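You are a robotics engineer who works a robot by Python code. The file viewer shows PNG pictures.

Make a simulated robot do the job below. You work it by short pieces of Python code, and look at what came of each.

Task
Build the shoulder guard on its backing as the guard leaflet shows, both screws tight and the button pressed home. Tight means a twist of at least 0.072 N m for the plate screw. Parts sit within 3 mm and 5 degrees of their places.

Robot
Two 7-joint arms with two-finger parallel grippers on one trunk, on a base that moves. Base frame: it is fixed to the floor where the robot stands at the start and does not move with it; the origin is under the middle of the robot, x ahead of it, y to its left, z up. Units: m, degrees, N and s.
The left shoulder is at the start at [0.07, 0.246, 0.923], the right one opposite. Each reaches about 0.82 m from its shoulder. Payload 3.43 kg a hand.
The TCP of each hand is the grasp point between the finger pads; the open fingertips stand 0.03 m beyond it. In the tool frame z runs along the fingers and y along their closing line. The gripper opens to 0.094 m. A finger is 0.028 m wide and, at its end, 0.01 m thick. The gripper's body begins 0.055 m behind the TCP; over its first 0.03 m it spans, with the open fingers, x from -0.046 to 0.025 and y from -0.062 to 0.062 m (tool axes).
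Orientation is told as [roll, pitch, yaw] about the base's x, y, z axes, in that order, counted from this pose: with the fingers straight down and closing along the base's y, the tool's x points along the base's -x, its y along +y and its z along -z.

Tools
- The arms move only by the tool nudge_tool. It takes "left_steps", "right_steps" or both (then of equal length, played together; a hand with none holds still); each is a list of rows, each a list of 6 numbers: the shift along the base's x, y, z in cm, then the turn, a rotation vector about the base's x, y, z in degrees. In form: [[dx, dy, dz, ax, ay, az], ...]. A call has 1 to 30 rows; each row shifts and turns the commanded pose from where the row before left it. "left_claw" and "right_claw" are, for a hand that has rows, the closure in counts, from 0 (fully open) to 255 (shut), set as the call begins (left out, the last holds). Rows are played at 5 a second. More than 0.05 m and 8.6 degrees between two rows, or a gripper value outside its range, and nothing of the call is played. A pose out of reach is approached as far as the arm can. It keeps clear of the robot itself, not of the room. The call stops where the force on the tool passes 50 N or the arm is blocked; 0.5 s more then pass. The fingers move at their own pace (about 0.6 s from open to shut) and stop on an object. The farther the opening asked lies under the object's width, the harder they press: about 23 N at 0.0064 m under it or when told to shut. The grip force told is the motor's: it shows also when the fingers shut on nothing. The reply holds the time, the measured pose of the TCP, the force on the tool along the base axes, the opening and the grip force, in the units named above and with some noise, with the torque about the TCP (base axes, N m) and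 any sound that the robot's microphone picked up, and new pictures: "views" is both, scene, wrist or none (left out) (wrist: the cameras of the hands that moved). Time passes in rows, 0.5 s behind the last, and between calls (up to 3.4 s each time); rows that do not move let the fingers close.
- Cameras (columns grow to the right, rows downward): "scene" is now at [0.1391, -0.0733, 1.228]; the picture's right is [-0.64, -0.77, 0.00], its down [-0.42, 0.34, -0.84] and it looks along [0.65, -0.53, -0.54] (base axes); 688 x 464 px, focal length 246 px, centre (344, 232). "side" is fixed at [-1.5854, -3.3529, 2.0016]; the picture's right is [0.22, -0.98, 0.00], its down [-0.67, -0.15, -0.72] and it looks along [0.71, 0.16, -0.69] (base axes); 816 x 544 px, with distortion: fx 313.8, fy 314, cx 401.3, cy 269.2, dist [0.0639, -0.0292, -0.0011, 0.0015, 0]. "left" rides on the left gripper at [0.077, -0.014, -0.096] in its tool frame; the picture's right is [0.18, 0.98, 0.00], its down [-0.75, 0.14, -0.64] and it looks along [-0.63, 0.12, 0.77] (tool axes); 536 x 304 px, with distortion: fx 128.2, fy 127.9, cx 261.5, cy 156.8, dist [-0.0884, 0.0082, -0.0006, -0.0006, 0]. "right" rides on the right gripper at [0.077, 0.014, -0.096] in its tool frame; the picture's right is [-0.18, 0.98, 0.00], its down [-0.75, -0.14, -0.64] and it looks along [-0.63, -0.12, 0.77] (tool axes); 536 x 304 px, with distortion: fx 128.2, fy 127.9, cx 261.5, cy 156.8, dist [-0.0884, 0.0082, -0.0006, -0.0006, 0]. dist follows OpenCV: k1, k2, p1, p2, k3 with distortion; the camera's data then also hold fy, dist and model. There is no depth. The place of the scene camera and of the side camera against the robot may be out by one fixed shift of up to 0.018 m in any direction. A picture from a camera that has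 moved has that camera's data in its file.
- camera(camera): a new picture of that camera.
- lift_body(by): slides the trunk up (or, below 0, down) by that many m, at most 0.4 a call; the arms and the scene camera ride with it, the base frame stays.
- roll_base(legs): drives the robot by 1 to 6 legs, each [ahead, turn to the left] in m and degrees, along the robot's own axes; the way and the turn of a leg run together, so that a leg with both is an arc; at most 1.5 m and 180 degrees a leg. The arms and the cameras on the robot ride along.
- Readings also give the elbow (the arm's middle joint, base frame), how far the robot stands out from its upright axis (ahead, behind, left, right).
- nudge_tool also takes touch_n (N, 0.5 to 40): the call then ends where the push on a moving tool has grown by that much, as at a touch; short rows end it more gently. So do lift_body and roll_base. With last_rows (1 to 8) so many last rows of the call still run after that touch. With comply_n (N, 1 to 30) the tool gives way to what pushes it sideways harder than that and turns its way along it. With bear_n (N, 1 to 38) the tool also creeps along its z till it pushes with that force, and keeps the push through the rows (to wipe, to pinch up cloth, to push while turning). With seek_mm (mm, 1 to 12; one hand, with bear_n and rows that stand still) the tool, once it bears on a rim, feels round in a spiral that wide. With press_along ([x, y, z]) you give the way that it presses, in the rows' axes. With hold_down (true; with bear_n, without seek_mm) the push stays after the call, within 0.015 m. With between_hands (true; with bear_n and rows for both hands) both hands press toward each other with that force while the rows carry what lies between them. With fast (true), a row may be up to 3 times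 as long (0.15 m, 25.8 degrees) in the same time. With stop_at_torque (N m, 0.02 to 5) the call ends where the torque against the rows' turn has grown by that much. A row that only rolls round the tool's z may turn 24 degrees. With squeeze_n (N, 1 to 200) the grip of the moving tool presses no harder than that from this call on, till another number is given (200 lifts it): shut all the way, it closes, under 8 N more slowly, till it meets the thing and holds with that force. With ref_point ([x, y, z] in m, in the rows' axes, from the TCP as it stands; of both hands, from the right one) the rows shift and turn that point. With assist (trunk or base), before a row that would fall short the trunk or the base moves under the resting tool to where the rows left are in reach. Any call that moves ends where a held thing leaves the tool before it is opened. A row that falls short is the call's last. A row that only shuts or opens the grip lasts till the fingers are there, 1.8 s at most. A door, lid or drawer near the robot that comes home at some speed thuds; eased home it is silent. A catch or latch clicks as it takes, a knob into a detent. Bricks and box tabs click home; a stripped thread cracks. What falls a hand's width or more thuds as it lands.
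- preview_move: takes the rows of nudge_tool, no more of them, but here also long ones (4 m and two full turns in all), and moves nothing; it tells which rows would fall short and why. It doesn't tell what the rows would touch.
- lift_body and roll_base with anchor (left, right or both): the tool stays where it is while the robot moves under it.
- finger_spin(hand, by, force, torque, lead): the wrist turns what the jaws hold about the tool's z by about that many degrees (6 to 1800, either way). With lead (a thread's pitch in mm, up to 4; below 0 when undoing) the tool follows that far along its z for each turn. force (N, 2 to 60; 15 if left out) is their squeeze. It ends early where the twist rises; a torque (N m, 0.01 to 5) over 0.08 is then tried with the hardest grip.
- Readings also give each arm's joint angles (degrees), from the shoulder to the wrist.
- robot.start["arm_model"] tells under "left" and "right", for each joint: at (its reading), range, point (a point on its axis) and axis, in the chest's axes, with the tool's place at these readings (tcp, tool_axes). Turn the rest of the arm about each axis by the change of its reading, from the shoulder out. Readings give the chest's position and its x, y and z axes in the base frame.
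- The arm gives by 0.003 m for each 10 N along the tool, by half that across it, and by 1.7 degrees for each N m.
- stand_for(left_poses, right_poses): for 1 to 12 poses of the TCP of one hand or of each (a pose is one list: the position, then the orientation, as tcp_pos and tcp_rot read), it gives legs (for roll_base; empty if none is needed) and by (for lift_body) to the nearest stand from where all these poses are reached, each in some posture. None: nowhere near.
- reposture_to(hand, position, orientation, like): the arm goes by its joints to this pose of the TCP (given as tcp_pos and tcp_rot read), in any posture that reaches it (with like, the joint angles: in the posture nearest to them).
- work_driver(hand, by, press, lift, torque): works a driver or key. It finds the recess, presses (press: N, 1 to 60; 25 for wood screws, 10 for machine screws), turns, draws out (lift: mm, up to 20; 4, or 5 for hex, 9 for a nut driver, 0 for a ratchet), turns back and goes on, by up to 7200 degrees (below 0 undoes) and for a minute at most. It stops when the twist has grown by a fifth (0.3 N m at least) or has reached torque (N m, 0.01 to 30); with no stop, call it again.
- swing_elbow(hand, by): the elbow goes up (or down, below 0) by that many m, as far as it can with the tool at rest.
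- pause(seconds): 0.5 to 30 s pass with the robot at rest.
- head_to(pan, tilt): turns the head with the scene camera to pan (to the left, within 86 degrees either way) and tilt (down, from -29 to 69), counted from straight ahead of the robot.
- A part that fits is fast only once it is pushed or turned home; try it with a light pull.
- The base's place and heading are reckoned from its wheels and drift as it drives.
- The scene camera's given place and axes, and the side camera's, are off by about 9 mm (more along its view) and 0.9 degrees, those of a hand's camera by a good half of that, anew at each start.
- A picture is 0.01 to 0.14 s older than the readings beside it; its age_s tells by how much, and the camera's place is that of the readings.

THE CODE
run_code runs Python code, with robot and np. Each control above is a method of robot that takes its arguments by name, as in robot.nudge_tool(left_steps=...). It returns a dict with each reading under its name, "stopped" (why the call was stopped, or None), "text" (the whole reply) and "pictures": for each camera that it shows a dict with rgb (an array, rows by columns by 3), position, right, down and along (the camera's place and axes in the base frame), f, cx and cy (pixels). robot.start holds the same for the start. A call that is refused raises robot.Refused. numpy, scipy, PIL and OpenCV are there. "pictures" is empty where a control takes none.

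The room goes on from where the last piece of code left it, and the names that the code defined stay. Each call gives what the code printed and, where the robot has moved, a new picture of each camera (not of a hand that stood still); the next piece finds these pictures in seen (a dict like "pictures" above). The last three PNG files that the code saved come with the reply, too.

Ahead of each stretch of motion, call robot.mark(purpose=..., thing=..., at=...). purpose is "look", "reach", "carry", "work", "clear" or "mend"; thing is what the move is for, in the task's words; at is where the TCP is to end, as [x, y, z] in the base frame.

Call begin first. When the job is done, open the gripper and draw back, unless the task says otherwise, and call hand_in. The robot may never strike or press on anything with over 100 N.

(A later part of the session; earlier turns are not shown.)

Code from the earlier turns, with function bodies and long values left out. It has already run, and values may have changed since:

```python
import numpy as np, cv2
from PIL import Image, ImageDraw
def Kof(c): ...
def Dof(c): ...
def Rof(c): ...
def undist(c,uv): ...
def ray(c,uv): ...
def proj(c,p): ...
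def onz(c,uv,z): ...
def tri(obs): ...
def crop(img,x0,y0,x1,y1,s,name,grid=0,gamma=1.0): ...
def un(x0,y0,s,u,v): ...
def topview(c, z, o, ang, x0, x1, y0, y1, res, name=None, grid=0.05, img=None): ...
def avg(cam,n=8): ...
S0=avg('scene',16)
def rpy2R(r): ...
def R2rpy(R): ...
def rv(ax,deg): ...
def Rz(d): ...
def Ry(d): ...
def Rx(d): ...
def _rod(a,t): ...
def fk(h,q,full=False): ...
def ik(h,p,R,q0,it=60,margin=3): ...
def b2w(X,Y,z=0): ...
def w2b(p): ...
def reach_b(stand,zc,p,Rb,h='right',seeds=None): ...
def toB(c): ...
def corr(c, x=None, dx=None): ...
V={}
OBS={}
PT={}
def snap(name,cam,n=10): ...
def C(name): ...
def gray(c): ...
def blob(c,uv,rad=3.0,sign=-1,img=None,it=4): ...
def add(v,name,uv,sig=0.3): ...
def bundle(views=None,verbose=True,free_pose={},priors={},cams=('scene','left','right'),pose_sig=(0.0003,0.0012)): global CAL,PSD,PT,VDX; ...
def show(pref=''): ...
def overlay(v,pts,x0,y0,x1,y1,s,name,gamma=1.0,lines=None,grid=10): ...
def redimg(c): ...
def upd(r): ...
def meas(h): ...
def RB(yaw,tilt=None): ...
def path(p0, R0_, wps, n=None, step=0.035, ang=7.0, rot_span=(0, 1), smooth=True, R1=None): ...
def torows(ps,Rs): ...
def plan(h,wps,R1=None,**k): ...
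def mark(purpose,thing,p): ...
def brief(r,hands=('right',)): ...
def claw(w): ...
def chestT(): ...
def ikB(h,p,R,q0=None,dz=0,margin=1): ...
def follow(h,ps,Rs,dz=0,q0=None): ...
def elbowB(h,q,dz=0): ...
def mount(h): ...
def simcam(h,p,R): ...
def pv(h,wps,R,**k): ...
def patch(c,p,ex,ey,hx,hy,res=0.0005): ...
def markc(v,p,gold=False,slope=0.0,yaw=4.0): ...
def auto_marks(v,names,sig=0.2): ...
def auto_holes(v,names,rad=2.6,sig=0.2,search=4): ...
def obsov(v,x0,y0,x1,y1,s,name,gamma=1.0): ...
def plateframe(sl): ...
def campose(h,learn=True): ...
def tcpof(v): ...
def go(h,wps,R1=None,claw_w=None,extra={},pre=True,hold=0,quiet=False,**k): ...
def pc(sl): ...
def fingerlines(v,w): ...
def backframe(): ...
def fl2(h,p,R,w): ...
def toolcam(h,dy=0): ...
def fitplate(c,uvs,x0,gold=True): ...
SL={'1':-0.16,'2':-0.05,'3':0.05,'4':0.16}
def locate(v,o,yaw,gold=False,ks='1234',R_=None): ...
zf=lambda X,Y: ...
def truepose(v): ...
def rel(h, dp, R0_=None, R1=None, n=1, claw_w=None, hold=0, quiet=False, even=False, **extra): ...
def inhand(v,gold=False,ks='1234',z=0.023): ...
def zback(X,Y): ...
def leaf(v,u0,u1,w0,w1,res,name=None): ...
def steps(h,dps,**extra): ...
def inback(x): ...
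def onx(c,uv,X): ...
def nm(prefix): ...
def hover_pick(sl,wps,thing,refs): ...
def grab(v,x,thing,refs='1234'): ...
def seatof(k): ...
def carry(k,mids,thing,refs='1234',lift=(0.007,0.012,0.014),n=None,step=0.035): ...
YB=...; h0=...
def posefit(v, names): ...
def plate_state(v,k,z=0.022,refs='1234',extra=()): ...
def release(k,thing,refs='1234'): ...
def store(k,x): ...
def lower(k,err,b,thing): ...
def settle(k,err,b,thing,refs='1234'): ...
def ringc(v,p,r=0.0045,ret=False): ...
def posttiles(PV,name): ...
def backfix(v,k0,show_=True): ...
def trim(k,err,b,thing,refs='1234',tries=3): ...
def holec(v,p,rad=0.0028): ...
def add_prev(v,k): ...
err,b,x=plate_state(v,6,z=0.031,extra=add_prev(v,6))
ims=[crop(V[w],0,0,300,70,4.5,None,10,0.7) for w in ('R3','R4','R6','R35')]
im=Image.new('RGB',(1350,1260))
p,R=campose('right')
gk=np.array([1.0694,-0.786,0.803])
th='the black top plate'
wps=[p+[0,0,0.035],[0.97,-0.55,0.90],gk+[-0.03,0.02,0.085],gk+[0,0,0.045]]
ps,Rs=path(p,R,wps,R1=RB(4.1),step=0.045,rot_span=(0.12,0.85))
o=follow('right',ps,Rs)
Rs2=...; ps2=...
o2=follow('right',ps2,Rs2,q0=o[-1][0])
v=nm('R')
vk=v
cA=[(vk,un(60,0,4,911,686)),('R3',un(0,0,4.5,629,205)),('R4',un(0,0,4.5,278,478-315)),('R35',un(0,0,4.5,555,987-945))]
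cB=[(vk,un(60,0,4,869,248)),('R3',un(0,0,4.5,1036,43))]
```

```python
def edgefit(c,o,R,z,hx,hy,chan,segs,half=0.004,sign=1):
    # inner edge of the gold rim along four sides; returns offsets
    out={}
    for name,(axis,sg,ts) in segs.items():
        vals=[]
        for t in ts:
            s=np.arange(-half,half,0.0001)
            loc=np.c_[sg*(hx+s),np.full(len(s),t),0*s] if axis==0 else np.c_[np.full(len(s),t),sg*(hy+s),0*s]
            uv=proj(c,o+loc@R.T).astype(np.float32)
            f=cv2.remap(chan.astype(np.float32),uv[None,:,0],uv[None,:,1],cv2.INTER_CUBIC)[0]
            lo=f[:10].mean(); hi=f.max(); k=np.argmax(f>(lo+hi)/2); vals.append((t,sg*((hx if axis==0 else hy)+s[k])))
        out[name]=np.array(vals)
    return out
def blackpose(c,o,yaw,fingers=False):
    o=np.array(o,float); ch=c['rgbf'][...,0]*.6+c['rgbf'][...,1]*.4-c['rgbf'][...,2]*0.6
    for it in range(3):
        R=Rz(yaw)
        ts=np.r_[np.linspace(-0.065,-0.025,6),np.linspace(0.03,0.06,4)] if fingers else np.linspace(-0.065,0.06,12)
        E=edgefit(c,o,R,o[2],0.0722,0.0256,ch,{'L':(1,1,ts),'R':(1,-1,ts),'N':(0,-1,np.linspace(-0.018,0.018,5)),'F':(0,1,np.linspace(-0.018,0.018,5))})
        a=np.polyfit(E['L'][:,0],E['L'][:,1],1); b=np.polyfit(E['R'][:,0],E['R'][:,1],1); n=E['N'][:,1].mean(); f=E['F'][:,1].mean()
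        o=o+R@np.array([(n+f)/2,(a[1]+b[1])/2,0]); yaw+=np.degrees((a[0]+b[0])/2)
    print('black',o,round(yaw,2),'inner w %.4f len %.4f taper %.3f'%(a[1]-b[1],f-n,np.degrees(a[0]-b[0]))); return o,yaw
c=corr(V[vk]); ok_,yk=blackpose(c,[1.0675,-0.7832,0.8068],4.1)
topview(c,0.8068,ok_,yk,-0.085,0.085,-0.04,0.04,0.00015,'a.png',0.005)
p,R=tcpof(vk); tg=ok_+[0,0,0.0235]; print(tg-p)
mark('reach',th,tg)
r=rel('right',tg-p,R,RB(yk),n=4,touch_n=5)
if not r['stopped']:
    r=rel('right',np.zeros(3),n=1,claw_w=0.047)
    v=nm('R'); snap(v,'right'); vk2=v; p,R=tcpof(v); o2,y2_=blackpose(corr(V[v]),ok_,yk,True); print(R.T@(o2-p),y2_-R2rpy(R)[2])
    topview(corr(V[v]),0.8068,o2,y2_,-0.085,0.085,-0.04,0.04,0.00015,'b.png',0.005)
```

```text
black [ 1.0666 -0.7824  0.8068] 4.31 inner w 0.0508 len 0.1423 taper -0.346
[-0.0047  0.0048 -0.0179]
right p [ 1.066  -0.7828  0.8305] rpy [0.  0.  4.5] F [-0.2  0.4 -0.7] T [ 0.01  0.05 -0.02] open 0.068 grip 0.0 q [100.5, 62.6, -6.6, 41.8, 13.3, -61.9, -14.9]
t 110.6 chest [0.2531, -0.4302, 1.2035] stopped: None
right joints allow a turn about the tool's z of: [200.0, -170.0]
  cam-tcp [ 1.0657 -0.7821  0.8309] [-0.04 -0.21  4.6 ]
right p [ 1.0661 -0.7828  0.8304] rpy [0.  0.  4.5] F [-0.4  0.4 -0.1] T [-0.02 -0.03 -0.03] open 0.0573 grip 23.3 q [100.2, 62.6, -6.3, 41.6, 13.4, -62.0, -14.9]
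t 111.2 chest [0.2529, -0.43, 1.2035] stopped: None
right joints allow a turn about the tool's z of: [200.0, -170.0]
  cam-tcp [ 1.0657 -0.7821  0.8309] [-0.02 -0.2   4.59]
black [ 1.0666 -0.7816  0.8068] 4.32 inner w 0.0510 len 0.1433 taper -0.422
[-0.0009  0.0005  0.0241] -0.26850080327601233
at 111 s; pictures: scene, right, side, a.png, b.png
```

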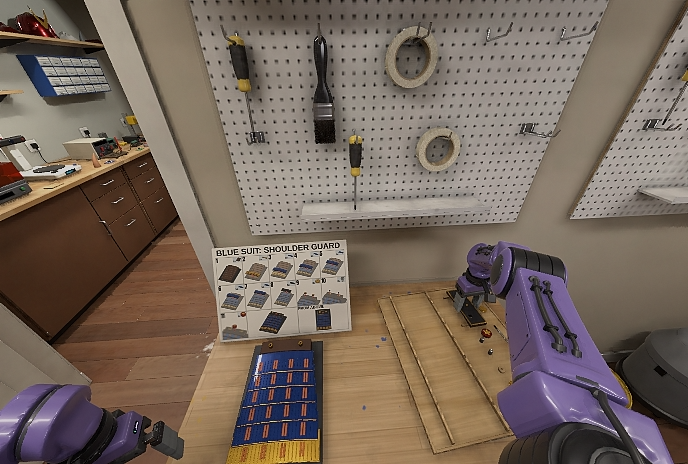

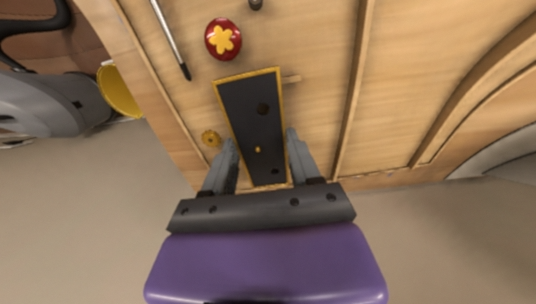

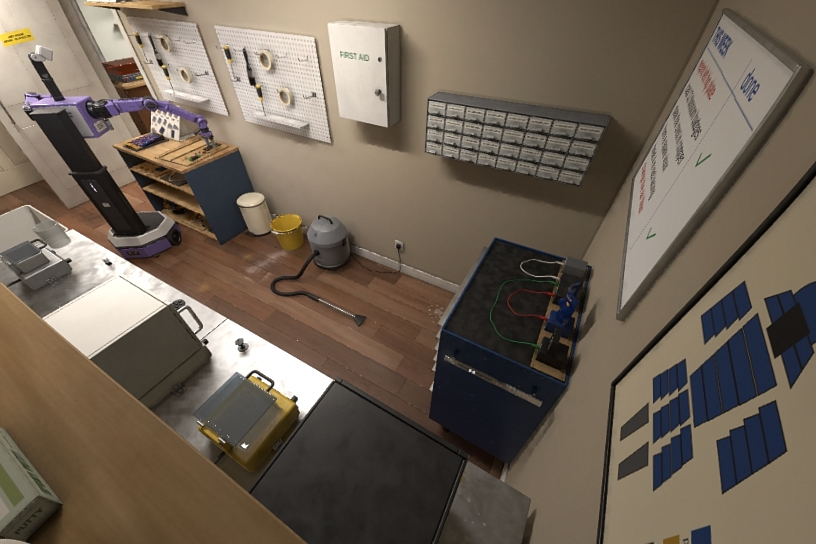

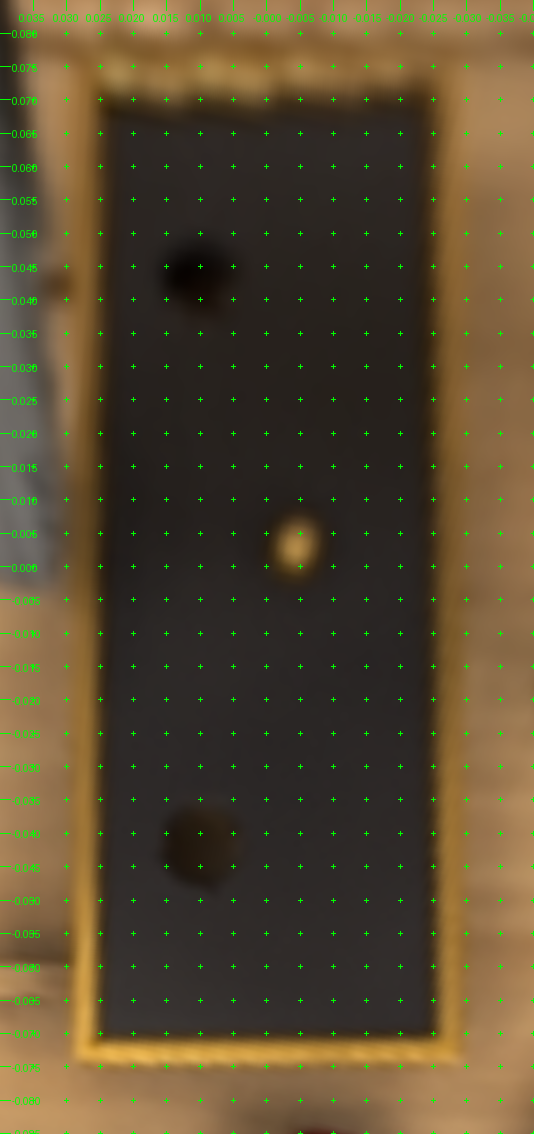

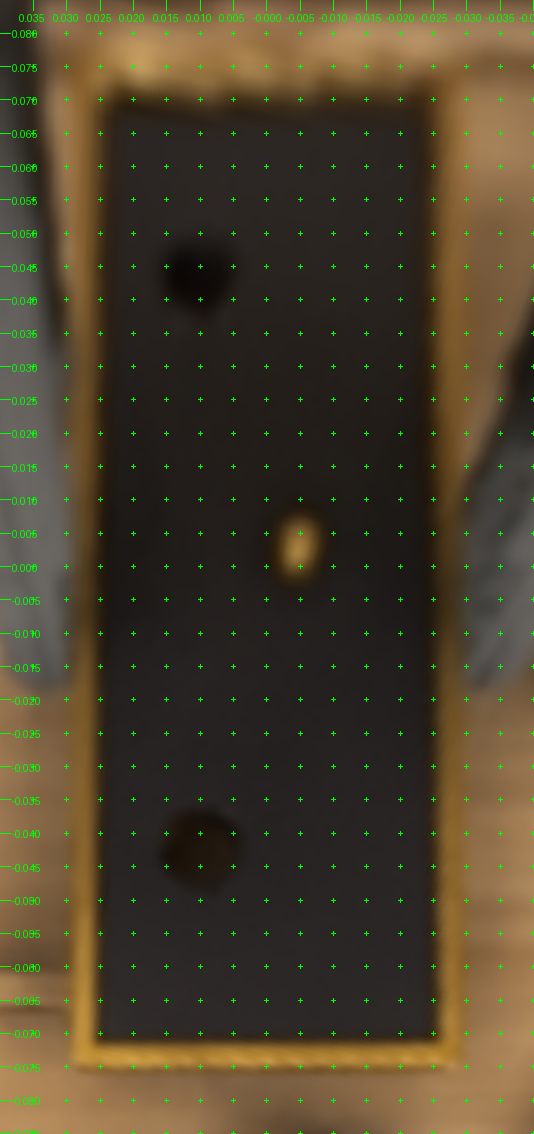

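```python
def B2(x,y,z=0): return np.r_[(h0+Rz(YB)@np.array([x,y,0]))[:2],z]
p,R=campose('right'); p1=p+[0,0,0.03]; tg=B2(0.2006,0,0.884)
ps,Rs=path(p1,R,[p1+[0,0,0.012],[0.985,-0.62,0.888],[0.95,-0.33,0.895],tg+[0,-0.02,0.008],tg],R1=RB(-90+YB),step=0.037,rot_span=(0.08,0.72))
rows=[[0,0,100*l,0,0,0] for l in (0.007,0.011,0.012)]+torows(ps,Rs); print(len(rows))
t=robot.preview_move(right_steps=rows)['text']; print(t)
if 'every row' in t:
    mark('carry',th,B2(0.2006,0,0.863))
    r=robot.nudge_tool(right_steps=rows); brief(r); print(campose('right'))
    v=nm('R'); snap(v,'right'); vk3=v
    crop(V[v],0,0,536,220,2.6,'a.png',20,0.7)
```

```text
30
every row is in reach
right p [ 0.9531 -0.1767  0.8837] rpy [  0.1   0.2 -91.5] F [-0.2 -0.2 -0.6] T [-0.03 -0.01  0.  ] open 0.0573 grip 22.5 q [115.9, -13.5, -6.5, 74.5, 30.6, -49.3, 134.3]
t 117.8 chest [0.2536, -0.4303, 1.2052] stopped: None
right joints allow a turn about the tool's z of: [40.0, -360.0]
(array([ 0.9536, -0.1776,  0.8824]), array([[ 0.0263,  0.9997,  0.0019],
       [ 0.9997, -0.0263,  0.0029],
       [ 0.0029,  0.0018, -1.    ]]))
at 118 s; pictures: scene, right, side, a.png
```

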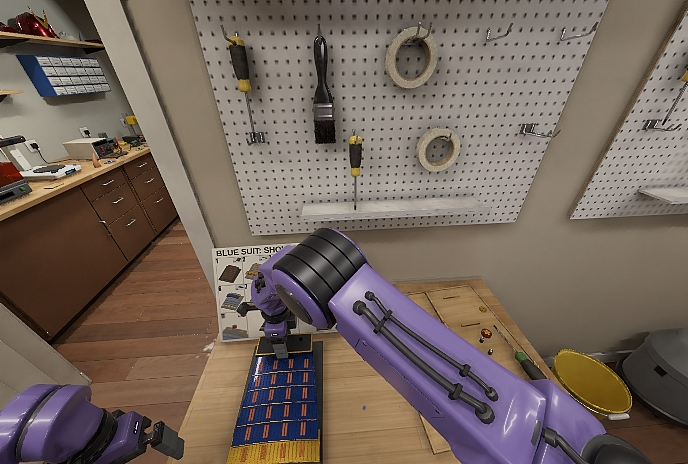

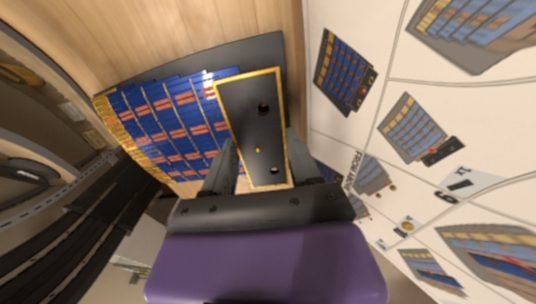

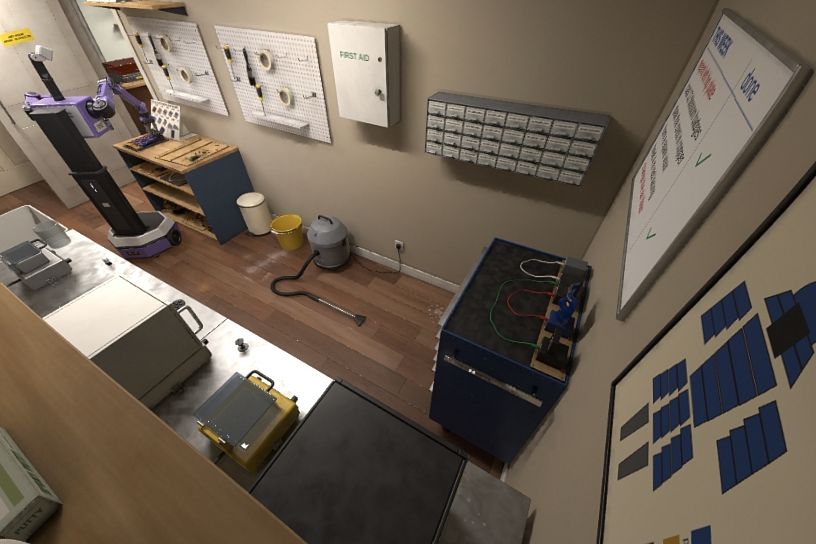

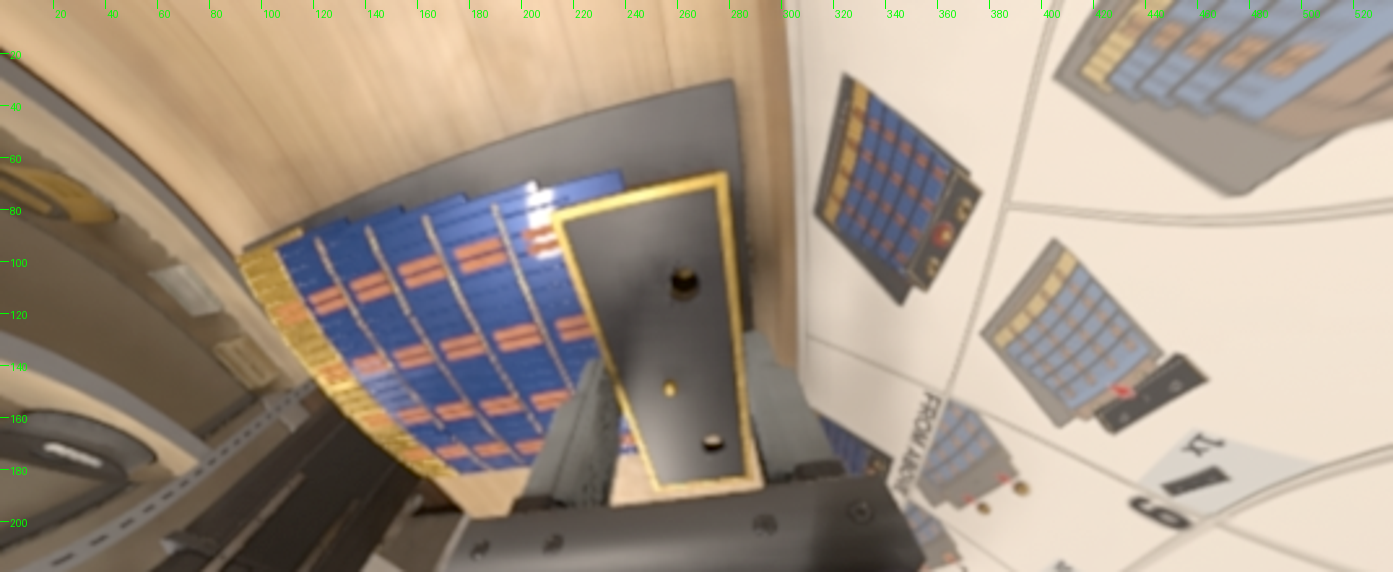

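```python
from matplotlib.path import Path as MP
```

```text
Traceback (most recent call last):
  File "code63", line 2, in <module>
    from matplotlib.path import Path as MP
ModuleNotFoundError: No module named 'matplotlib'
at 118 s; pictures: none, as the robot has not moved
```

```python
def occl(u,held=True):
    fingerL=np.array([(222,132),(238,132),(246,160),(240,200),(188,200),(205,150)],np.float32)
    fingerR=np.array([(280,122),(300,122),(312,138),(330,185),(285,195)],np.float32)
    heldp=np.array([(200,40),(277,22),(292,192),(245,195)],np.float32)
    for poly in [fingerL,fingerR]+([heldp] if held else []):
        if cv2.pointPolygonTest(poly,(float(u[0]),float(u[1])),True)>-1: return True
    return u[1]>192-(u[0]-240)*0.09
def seated_marks(v,ks,held=True,sig=0.2):
    c=C(v); got=[]
    for k in ks:
        for j in '1234':
            n='b%d%s'%(k,j)
            cs=[proj(c,PT[n]+Rz(YB)@np.array([a,b_,0])) for a in (-0.013,0.013) for b_ in (-0.007,0.007)]
            if any(occl(u,held) for u in cs): continue
            im,A,B,ok=patch(c,PT[n],Rz(YB)@[1,0,0],Rz(YB)@[0,1,SL[j]],0.0135,0.010)
            if not ok or (im.min(-1)>150).mean()>0.01: OBS.pop((v,n),None); continue
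            uv=markc(c,PT[n],False,SL[j],YB)
            if uv is not None: add(v,n,uv,sig if j in '34' or v==vk3 else sig*1.5); got.append(n)
    return got
for w,ks,held in (('R25',[2],False),('R27',[2],False),('R30',[2],True),('R33',[2,3],False),('R37',[2,3],True),('R38',[2,3],True),('R40',[2,3,4],False),('R44',[2,3,4],True),('R46',[2,3,4,5],False),('R50',[2,3,4,5],True),('R52',[2,3,4,5,6],False),(vk3,[2,3,4,5],True)):
    print(w,seated_marks(w,ks,held))
for w in ['S1','R30','R33','R37','R38','R40','R44','R46','R50','R52']: add(w,'pR',holec(w,PT['pR']),0.2)
for w in ['S1','R37','R38','R40']: add(w,'pL',holec(w,PT['pL']),0.3)
for n in [n for n in PT if n.startswith('g11')]: pass
bundle(pose_sig=(0.0006,0.0013))
h0,hd,y1,y2,sp=backframe(); YB=(y1+y2)/2; print(h0,hd,y1,y2,sp)
for n in ('pR','pL','b21','b24','b51','b54','b61','b64'): print(n,np.round((Rz(-YB)@(PT[n]-h0))*1e3,1),PT[n])
```

```text
R25 ['b22', 'b23', 'b24']
R27 ['b21', 'b22', 'b23']
R30 []
R33 ['b24', 'b31', 'b32', 'b33', 'b34']
R37 []
R38 ['b24']
R40 ['b24', 'b34', 'b41', 'b42', 'b43', 'b44']
R44 ['b21', 'b22', 'b23', 'b24', 'b34']
R46 ['b21', 'b22', 'b23', 'b24', 'b34', 'b51', 'b52', 'b53', 'b54']
R50 ['b21', 'b22', 'b23', 'b24', 'b31', 'b32', 'b33', 'b34']
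R52 ['b21', 'b22', 'b23', 'b24', 'b31', 'b32', 'b33', 'b34', 'b61', 'b62', 'b63', 'b64']
R56 ['b21', 'b22', 'b23', 'b24', 'b31', 'b32', 'b33', 'b34', 'b41', 'b42', 'b43', 'b51', 'b52']
scene mm [-10.08   3.16  16.2 ] deg [-0.62 -0.9   0.55] sd [1.25 2.61 1.83] [0.11 0.1  0.08]
left mm [ 4.1  -5.49 -2.96] deg [ 0.31 -0.07 -0.74] sd [0.77 1.85 2.53] [0.13 0.11 0.08]
right mm [ 1.52 -4.   -4.71] deg [ 0.27 -0.22  0.26] sd [0.42 1.86 2.25] [0.08 0.06 0.06]
L1 24 rms 0.15 dx [-0.13  0.61  0.31] [ 0.01 -0.04  0.02] 
L11 9 rms 0.09 dx [-0.06 -0.15  0.32] [-0.03 -0.03 -0.01] 
L3 13 rms 0.26 dx [-0.1  -0.5  -0.58] [ 0.01  0.06 -0.  ] 
R1 33 rms 0.13 dx [0.49 0.69 0.62] [ 0.03 -0.08  0.06] 
R11 10 rms 0.03 dx [ 0.36 -0.61  0.41] [-0.02 -0.03 -0.02] 
R12 8 rms 0.08 dx [-0.07 -0.36  0.51] [-0.   -0.03 -0.01] 
R13 8 rms 0.06 dx [-0.68  0.34 -0.94] [-0.    0.08 -0.03] 
R23 6 rms 0.07 dx [ 0.14 -0.77  0.06] [-0.01 -0.02 -0.07] 
R24 6 rms 0.04 dx [ 0.14 -0.42 -0.08] [-0.02  0.01 -0.01] 
R25 9 rms 0.06 dx [ 0.03 -0.33  0.04] [-0.02  0.02 -0.04] 
R27 9 rms 0.07 dx [-0.51  0.86 -0.87] [0.03 0.07 0.  ] 
R3 21 rms 0.14 dx [-0.03 -0.1   0.85] [ 0.01  0.02 -0.03] 
R30 5 rms 0.05 dx [-0.49  0.08  0.39] [ 0.01 -0.    0.01] 
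R31 4 rms 0.04 dx [0.57 0.09 0.57] [ 0.02 -0.04 -0.  ] 
R32 4 rms 0.08 dx [ 0.54  0.31 -0.29] [-0.01 -0.    0.02] 
R33 10 rms 0.08 dx [ 0.64  0.4  -0.56] [ 0.   -0.03  0.04] 
R37 5 rms 0.07 dx [0.16 0.76 0.3 ] [ 0.03 -0.01  0.02] 
R38 7 rms 0.09 dx [-0.52  0.51  0.54] [0.02 0.02 0.02] 
R39 5 rms 0.05 dx [ 0.09 -0.28  0.01] [-0.01 -0.02  0.04] 
R4 17 rms 0.08 dx [ 0.06  1.01 -0.79] [-0.    0.01  0.04] 
R40 10 rms 0.07 dx [-0.37 -0.7   0.32] [-0.   -0.02  0.03] 
R44 7 rms 0.08 dx [-0.01 -0.81 -0.17] [-0.04  0.02 -0.02] 
R45 7 rms 0.06 dx [-0.02  0.85  0.12] [ 0.03  0.01 -0.02] 
R46 9 rms 0.06 dx [-0.49  1.6   0.53] [ 0.06  0.03 -0.02] 
R5 16 rms 0.06 dx [-0.45 -0.04 -0.87] [ 0.    0.04 -0.01] 
R50 9 rms 0.07 dx [-0.06 -1.15 -0.8 ] [-0.07 -0.02  0.03] 
R51 4 rms 0.06 dx [ 0.65 -0.61  0.11] [-0.03 -0.03  0.01] 
R52 9 rms 0.08 dx [ 0.7  -0.66  0.14] [-0.   -0.03  0.04] 
R56 13 rms 0.17 dx [-0.23  0.13  0.4 ] [0.01 0.02 0.  ] [('b24', [np.float64(0.8), np.float64(-0.2)])]
R6 12 rms 0.07 dx [-0.07 -0.46 -0.94] [-0.03 -0.01  0.01] 
R7 10 rms 0.09 dx [-0.89  0.51  0.21] [-0.    0.01 -0.06] 
R8 11 rms 0.05 dx [ 0.61 -0.82  0.15] [-0.02 -0.02 -0.04] 
S1 40 rms 0.12 dx [0.04 0.01 0.01] [0.01 0.01 0.  ] [('m51', [np.float64(0.0), np.float64(-0.6)])]
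S3 27 rms 0.08 dx [-0.    0.03 -0.04] [-0. -0.  0.] 
[ 0.7538 -0.1715  0.8085] [ 0.036  -0.0009  0.0037] -1.3644861098470202 -1.4302100041163923 [0.114  0.1039 0.0938 0.0838 0.0737 0.0638]
pR [209.9 -42.5  31.2] [ 0.9626 -0.2192  0.8397]
pL [211.4  44.   30.3] [ 0.9662 -0.1327  0.8388]
b21 [12.4 62.2  5.6] [ 0.7677 -0.1096  0.8141]
b24 [ 12.  -61.4   5.7] [ 0.7643 -0.2332  0.8142]
b51 [119.8  61.9  15.8] [ 0.875  -0.1126  0.8243]
b54 [120.2 -61.1  14.9] [ 0.8724 -0.2355  0.8233]
b61 [156.1  63.1  18.7] [ 0.9113 -0.1122  0.8272]
b64 [155.9 -60.9  18.3] [ 0.9081 -0.2362  0.8268]
at 118 s; pictures: none, as the robot has not moved
```

```python
OBS.pop((vk3,'b24'))
POST=[B2(0.2105,0.0430+0.0004,0.8393),B2(0.2105,-0.0430+0.0004,0.8393)]   # left, right
def black_state(v,zt=0.0238):
    c=C(v); p,R=truepose(v); o=p+R@np.array([0,0,zt]); yaw=R2rpy(R)[2]
    o,yaw=blackpose(c,o,yaw,True)
    topview(c,o[2],o,yaw,-0.085,0.085,-0.04,0.04,0.00015,'a.png',0.005)
    Q=Rz(yaw); hs=[]
    for s in (-1,1):
        im,A,B,ok=patch(c,o+Q@np.array([0.043*s,0.010,0]),Q[:,0],Q[:,1],0.009,0.009,0.0002)
        hs.append(im)
    return o,yaw
o,yaw=black_state(vk3)
print('centre in backing mm',np.round((Rz(-YB)@(o-h0))*1e3,1),'yaw',yaw+90-YB)
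```

```text
black [ 0.953  -0.1778  0.8589] -91.61 inner w 0.0509 len 0.1426 taper -0.596
centre in backing mm [199.3  -1.4  50.5] yaw -0.2131949141131948
at 118 s; pictures: a.png
```

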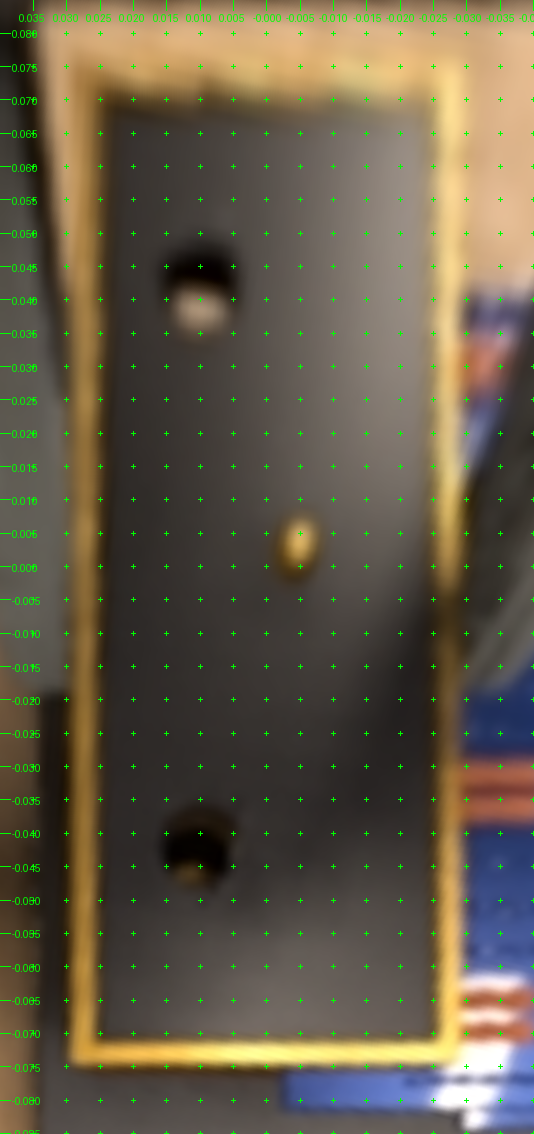

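```python
d=Rz(YB)@np.array([0.0009,0.0015,0])
mark('carry',th,B2(0.2005,0,0.863))
r=steps('right',[np.r_[d[:2]/2,-0.003,0,0,0.1]]*2+[[0,0,-0.0015]]*12,touch_n=3)
v=nm('R'); snap(v,'right'); posefit(v,seated_marks(v,[2,3,4,5]))
o,yaw=black_state(v); print('centre in backing mm',np.round((Rz(-YB)@(o-h0))*1e3,1),'yaw',yaw+90-YB)
```

```text
right p [ 0.9552 -0.1747  0.8735] rpy [  0.1   0.1 -91.5] F [-0.1 -0.   1.4] T [-0.05  0.01 -0.01] open 0.0573 grip 23.0 q [113.9, -13.5, -6.9, 72.7, 30.5, -49.2, 134.5]
t 119.9 chest [0.2535, -0.4303, 1.2052] stopped: stopped in row 8 (right hand): the force on the tool changed by as much as was asked; the commanded pose now lies on the row's line, as far along as the tool got
right joints allow a turn about the tool's z of: [40.0, -360.0]
stopped in row 8 (right hand): the force on the tool changed by as much as was asked; the commanded pose now lies on the row's line, as far along as the tool got
  cam-tcp [ 0.9565 -0.1756  0.8735] [  0.09   0.15 -91.52]
R57 fit 12 rms 0.31 [-1.05 -0.15 -0.28] [ 0.02 -0.03  0.03]
black [ 0.9552 -0.176   0.8494] -91.56 inner w 0.0508 len 0.1426 taper -0.616
centre in backing mm [201.5   0.4  40.9] yaw -0.16173398078232215
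at 120 s; pictures: scene, right, side, a.png
```

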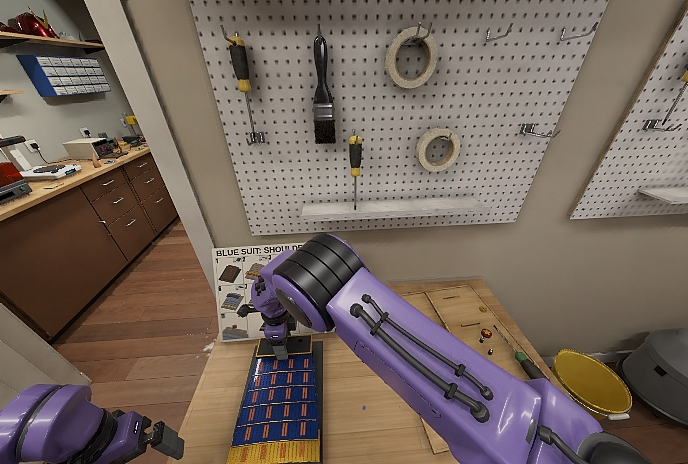

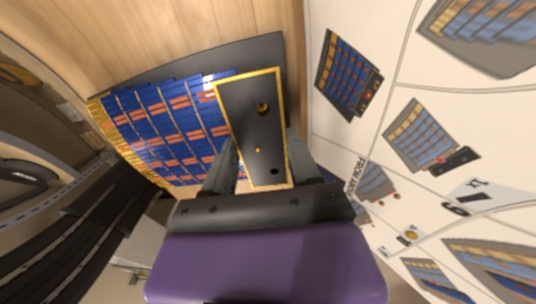

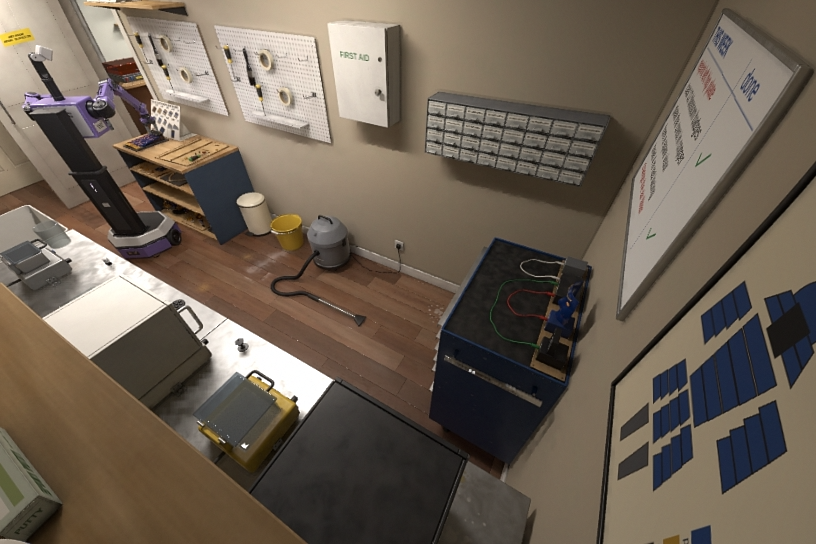

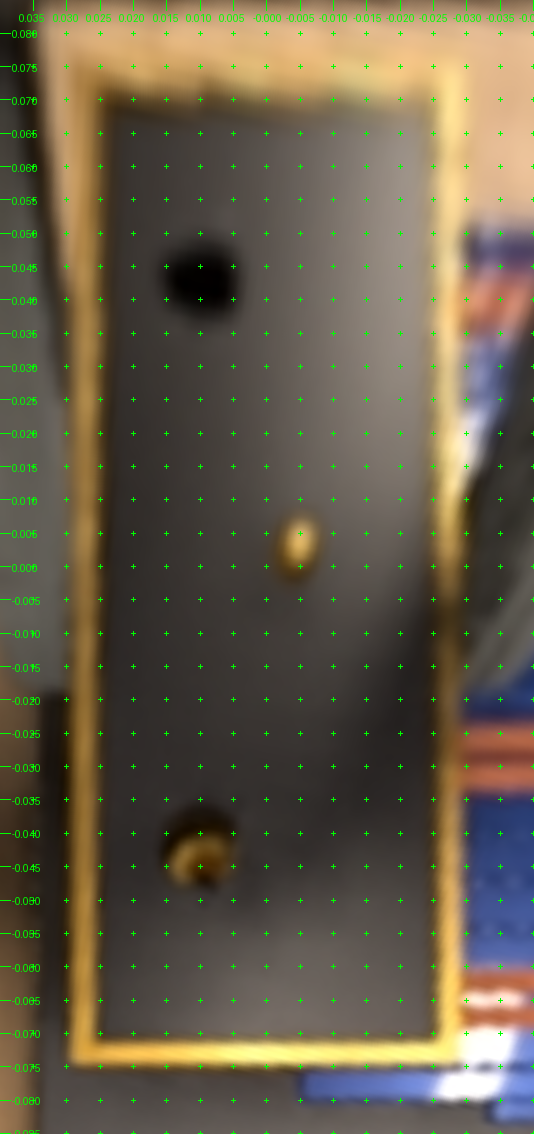

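```python
r=steps('right',[[-0.001,0,0.0003,0,0,0.1],[0,0,0]]+[[0,0,-0.0012]]*11,touch_n=4)
v=nm('R'); snap(v,'right'); posefit(v,seated_marks(v,[2,3,4,5]))
o,yaw=black_state(v); print('centre in backing mm',np.round((Rz(-YB)@(o-h0))*1e3,1),'yaw',yaw+90-YB)
```

```text
right p [ 0.9549 -0.1758  0.8628] rpy [  0.2   0.1 -91. ] F [0.6 0.5 1.1] T [-0.04 -0.05  0.  ] open 0.0573 grip 23.0 q [112.5, -13.6, -7.0, 72.0, 30.2, -48.2, 134.0]
t 123.2 chest [0.2535, -0.4303, 1.2051] stopped: stopped in row 13 (right hand): the force on the tool changed by as much as was asked; the commanded pose now lies on the row's line, as far along as the tool got
right joints allow a turn about the tool's z of: [40.0, -360.0]
stopped in row 13 (right hand): the force on the tool changed by as much as was asked; the commanded pose now lies on the row's line, as far along as the tool got
  cam-tcp [ 0.9542 -0.1771  0.8619] [  0.14  -0.01 -91.06]
R58 fit 12 rms 0.22 [-0.77  1.27  0.36] [ 0.05 -0.    0.01]
black [ 0.9531 -0.1763  0.8384] -91.17 inner w 0.0507 len 0.1428 taper -0.616
centre in backing mm [199.4   0.1  29.9] yaw 0.22315409143022502
at 123 s; pictures: scene, right, side, a.png
```

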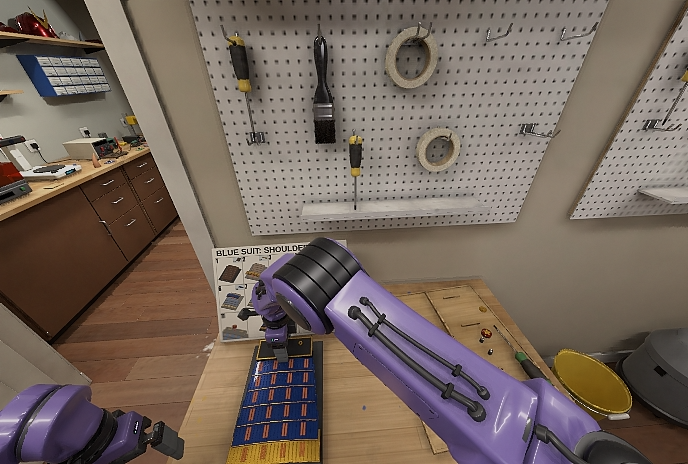

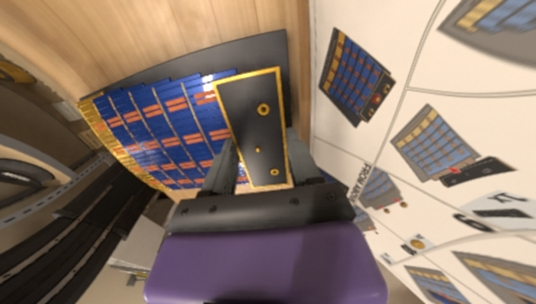

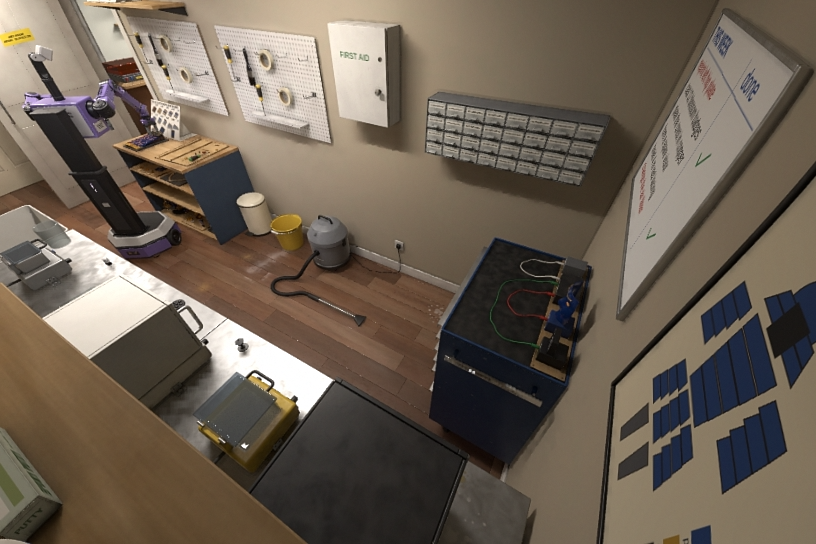

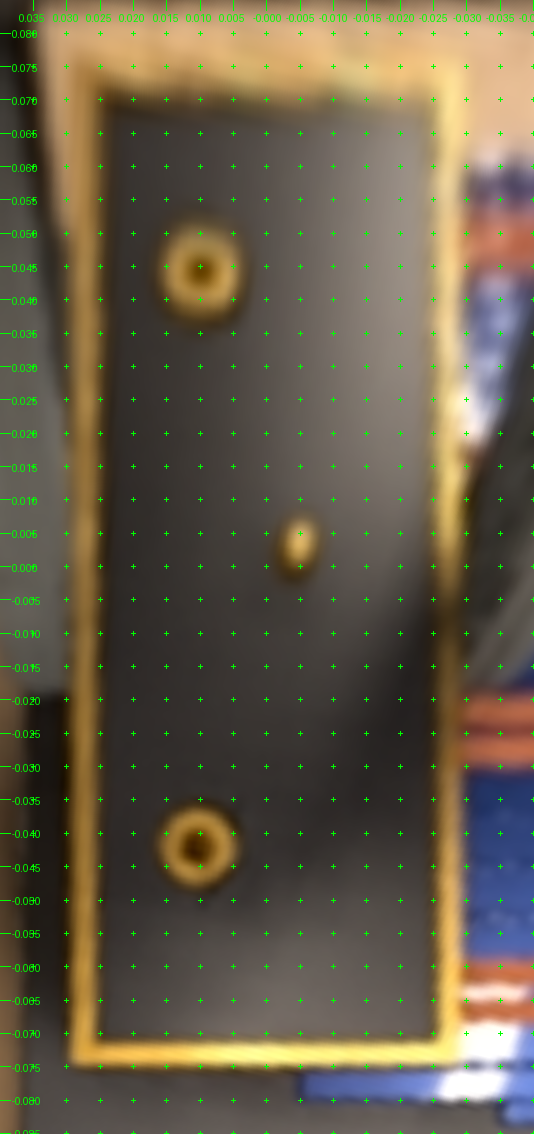

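```python
vk4=v
def lookat(v,p,half=0.02,res=0.0001,gamma=0.75):
    # undistorted view straight at p, with world z up
    c=C(v) if isinstance(v,str) else v; p=np.array(p,float); d=p-c['position']; d/=np.linalg.norm(d)
    rt=np.cross(d,[0,0,1.]); rt/=np.linalg.norm(rt); up=np.cross(rt,d)
    im,A,B,ok=patch(c,p,-up,rt,half,half,res); im=Image.fromarray((255*np.clip(im/255,0,1)**gamma).astype(np.uint8)); dr=ImageDraw.Draw(im)
    n=im.size[0]
    for k in np.arange(-half,half,0.005): dr.line([((k+half)/res,0),((k+half)/res,5)],fill=(0,255,0)); dr.line([(0,(k+half)/res),(5,(k+half)/res)],fill=(0,255,0))
    dr.text((10,10),'%s el %.0f'%(v if isinstance(v,str) else '',np.degrees(np.arcsin(-d[2]))),fill=(0,255,0)); return im
def tiles(ims,cols,name):
    w,h=ims[0].size; im=Image.new('RGB',(w*cols,h*((len(ims)+cols-1)//cols)))
    for i,a in enumerate(ims): im.paste(a,(w*(i%cols),h*(i//cols)))
    im.save(name)
tiles([lookat(w,q,0.022,0.00013) for q in ([0.904,-0.7756,0.795],[0.9429,-0.7722,0.795]) for w in ('R28','R29','R42','S1')],4,'a.png')
tiles([lookat(w,q,0.022,0.00013) for w,q in (('R54',[1.058,-0.844,0.788]),(vk2,[1.058,-0.844,0.788]),('S1',[1.058,-0.844,0.788]),('R1',[1.058,-0.844,0.788]),('R28',[0.862,-0.777,0.785]),('R1',[0.862,-0.777,0.785]),('S1',[0.862,-0.777,0.785]),('S1',[0.966,-0.801,0.79]))],4,'b.png')
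crop(V['S0'] if 'S0' in V else S0,415,165,490,215,16,'c.png')
```

```text
at 123 s; pictures: a.png, b.png, c.png
```

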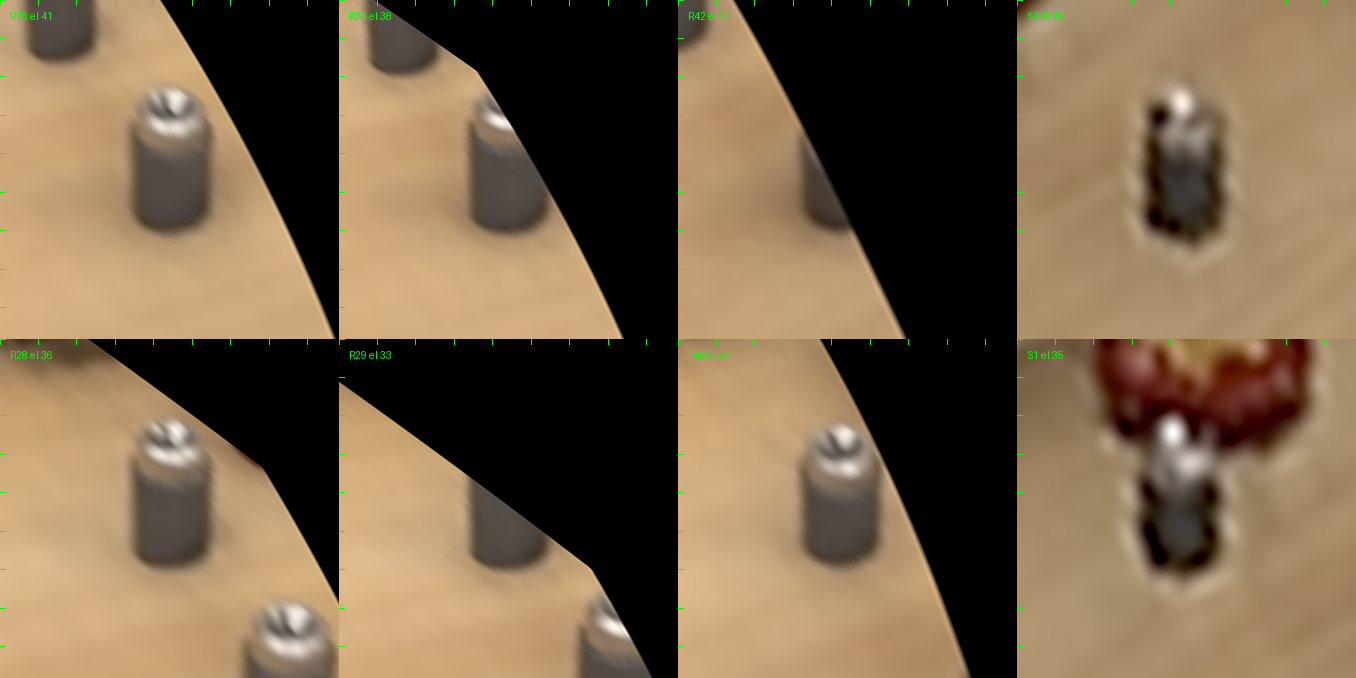

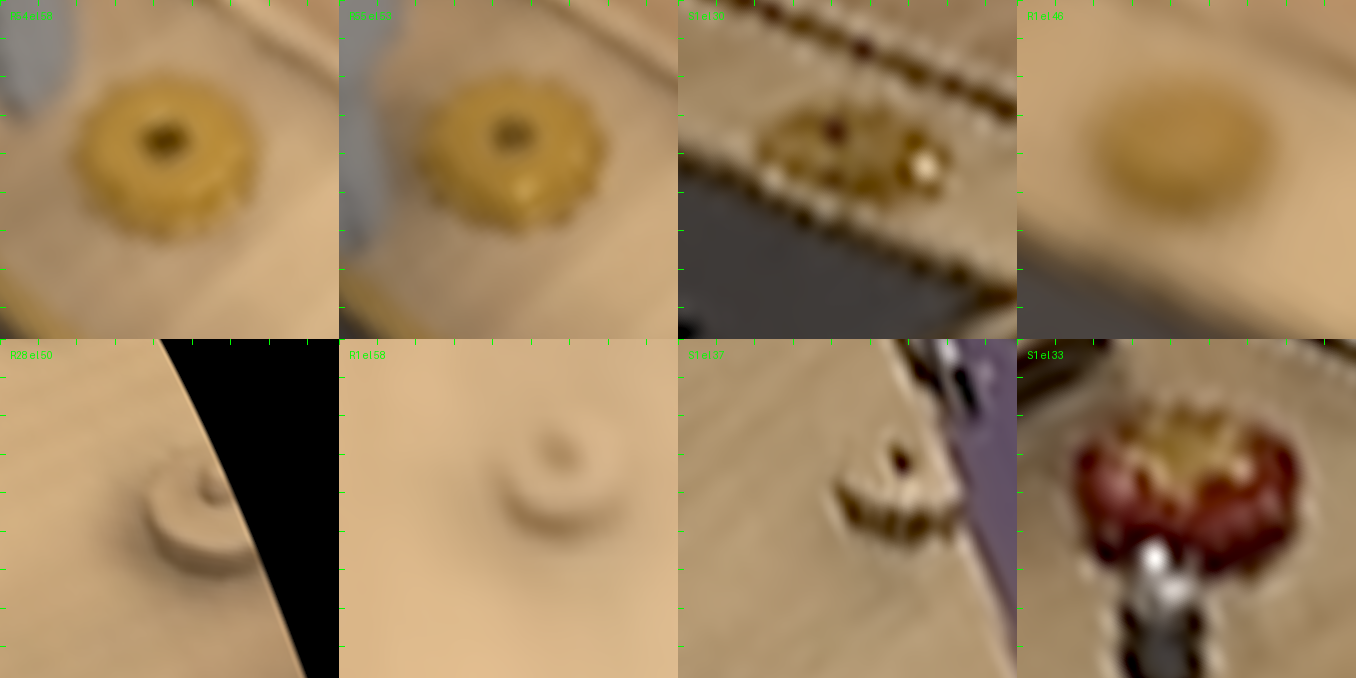

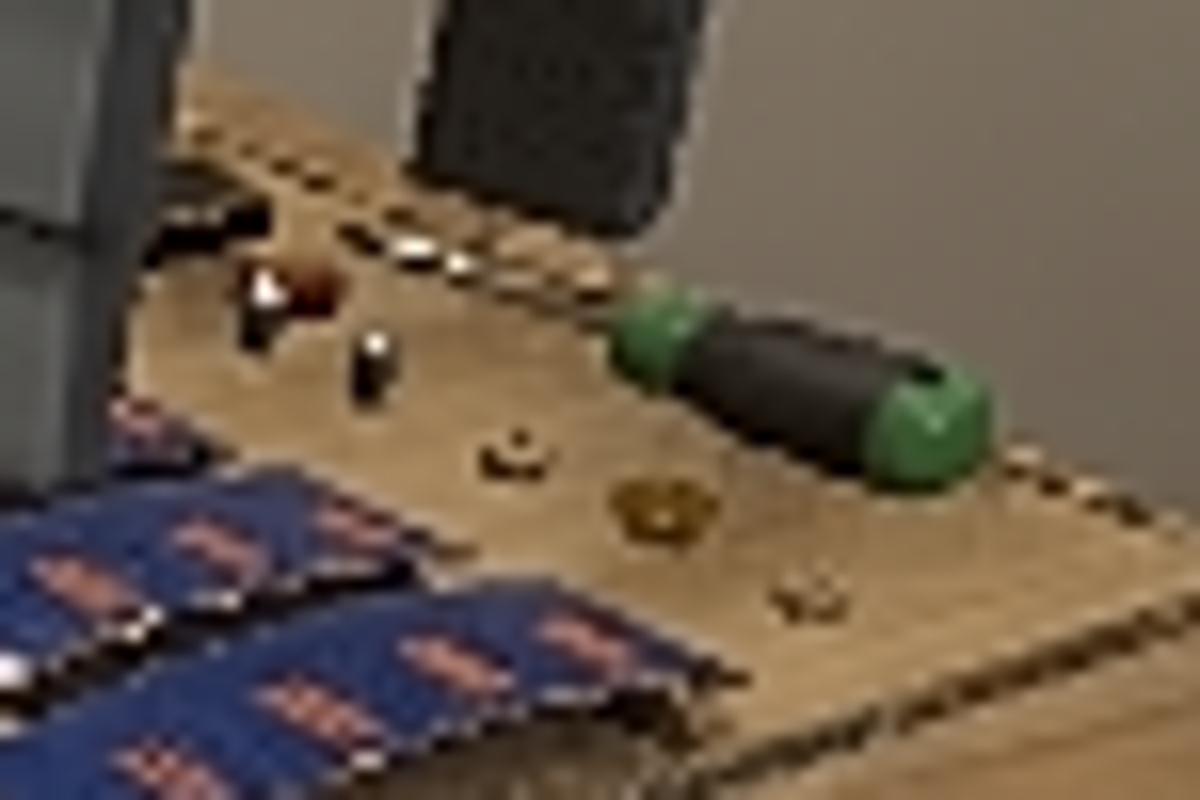

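```python
add(vk4,'pL',holec(vk4,PT['pL']),0.15); add(vk4,'pR',holec(vk4,PT['pR']),0.15)
V['S0']=toB(S0); V['S0']['cam']='scene'
print('rosette1 from scene',onz(C('S10'),[524,373],0.789), onz(C('R28'),un(0,0,2.6,440,-10),0.789))
p,R=campose('right')
mark('clear','the black top plate',p+[0,0,0.03])
r=steps('right',[[0,0,0.0008],[0,0,0.004],[0,0,0.012],[0,0,0.013]],claw_w=0.066)
v=nm('R'); snap(v,'right'); vk5=v; posefit(v,seated_marks(v,[2,3,4,5,6],held=False))
crop(V[v],60,40,400,220,4,'b.png',10,0.7)
```

```text
rosette1 from scene [ 0.813  -0.7921  0.789 ] [ 0.8134 -0.7777  0.789 ]
right p [ 0.9539 -0.1742  0.8937] rpy [  0.2   0.1 -91. ] F [0.4 0.2 0.7] T [-0.01 -0.02  0.01] open 0.0666 grip 0.0 q [117.0, -13.7, -6.4, 74.7, 30.7, -50.5, 134.5]
t 124.7 chest [0.2534, -0.4302, 1.2052] stopped: None
right joints allow a turn about the tool's z of: [40.0, -360.0]
  cam-tcp [ 0.9542 -0.1751  0.8923] [  0.2    0.06 -90.95]
R59 fit 12 rms 0.29 [-0.59 -0.19 -0.16] [ 0.01 -0.01  0.04]
at 125 s; pictures: scene, right, side, b.png
```

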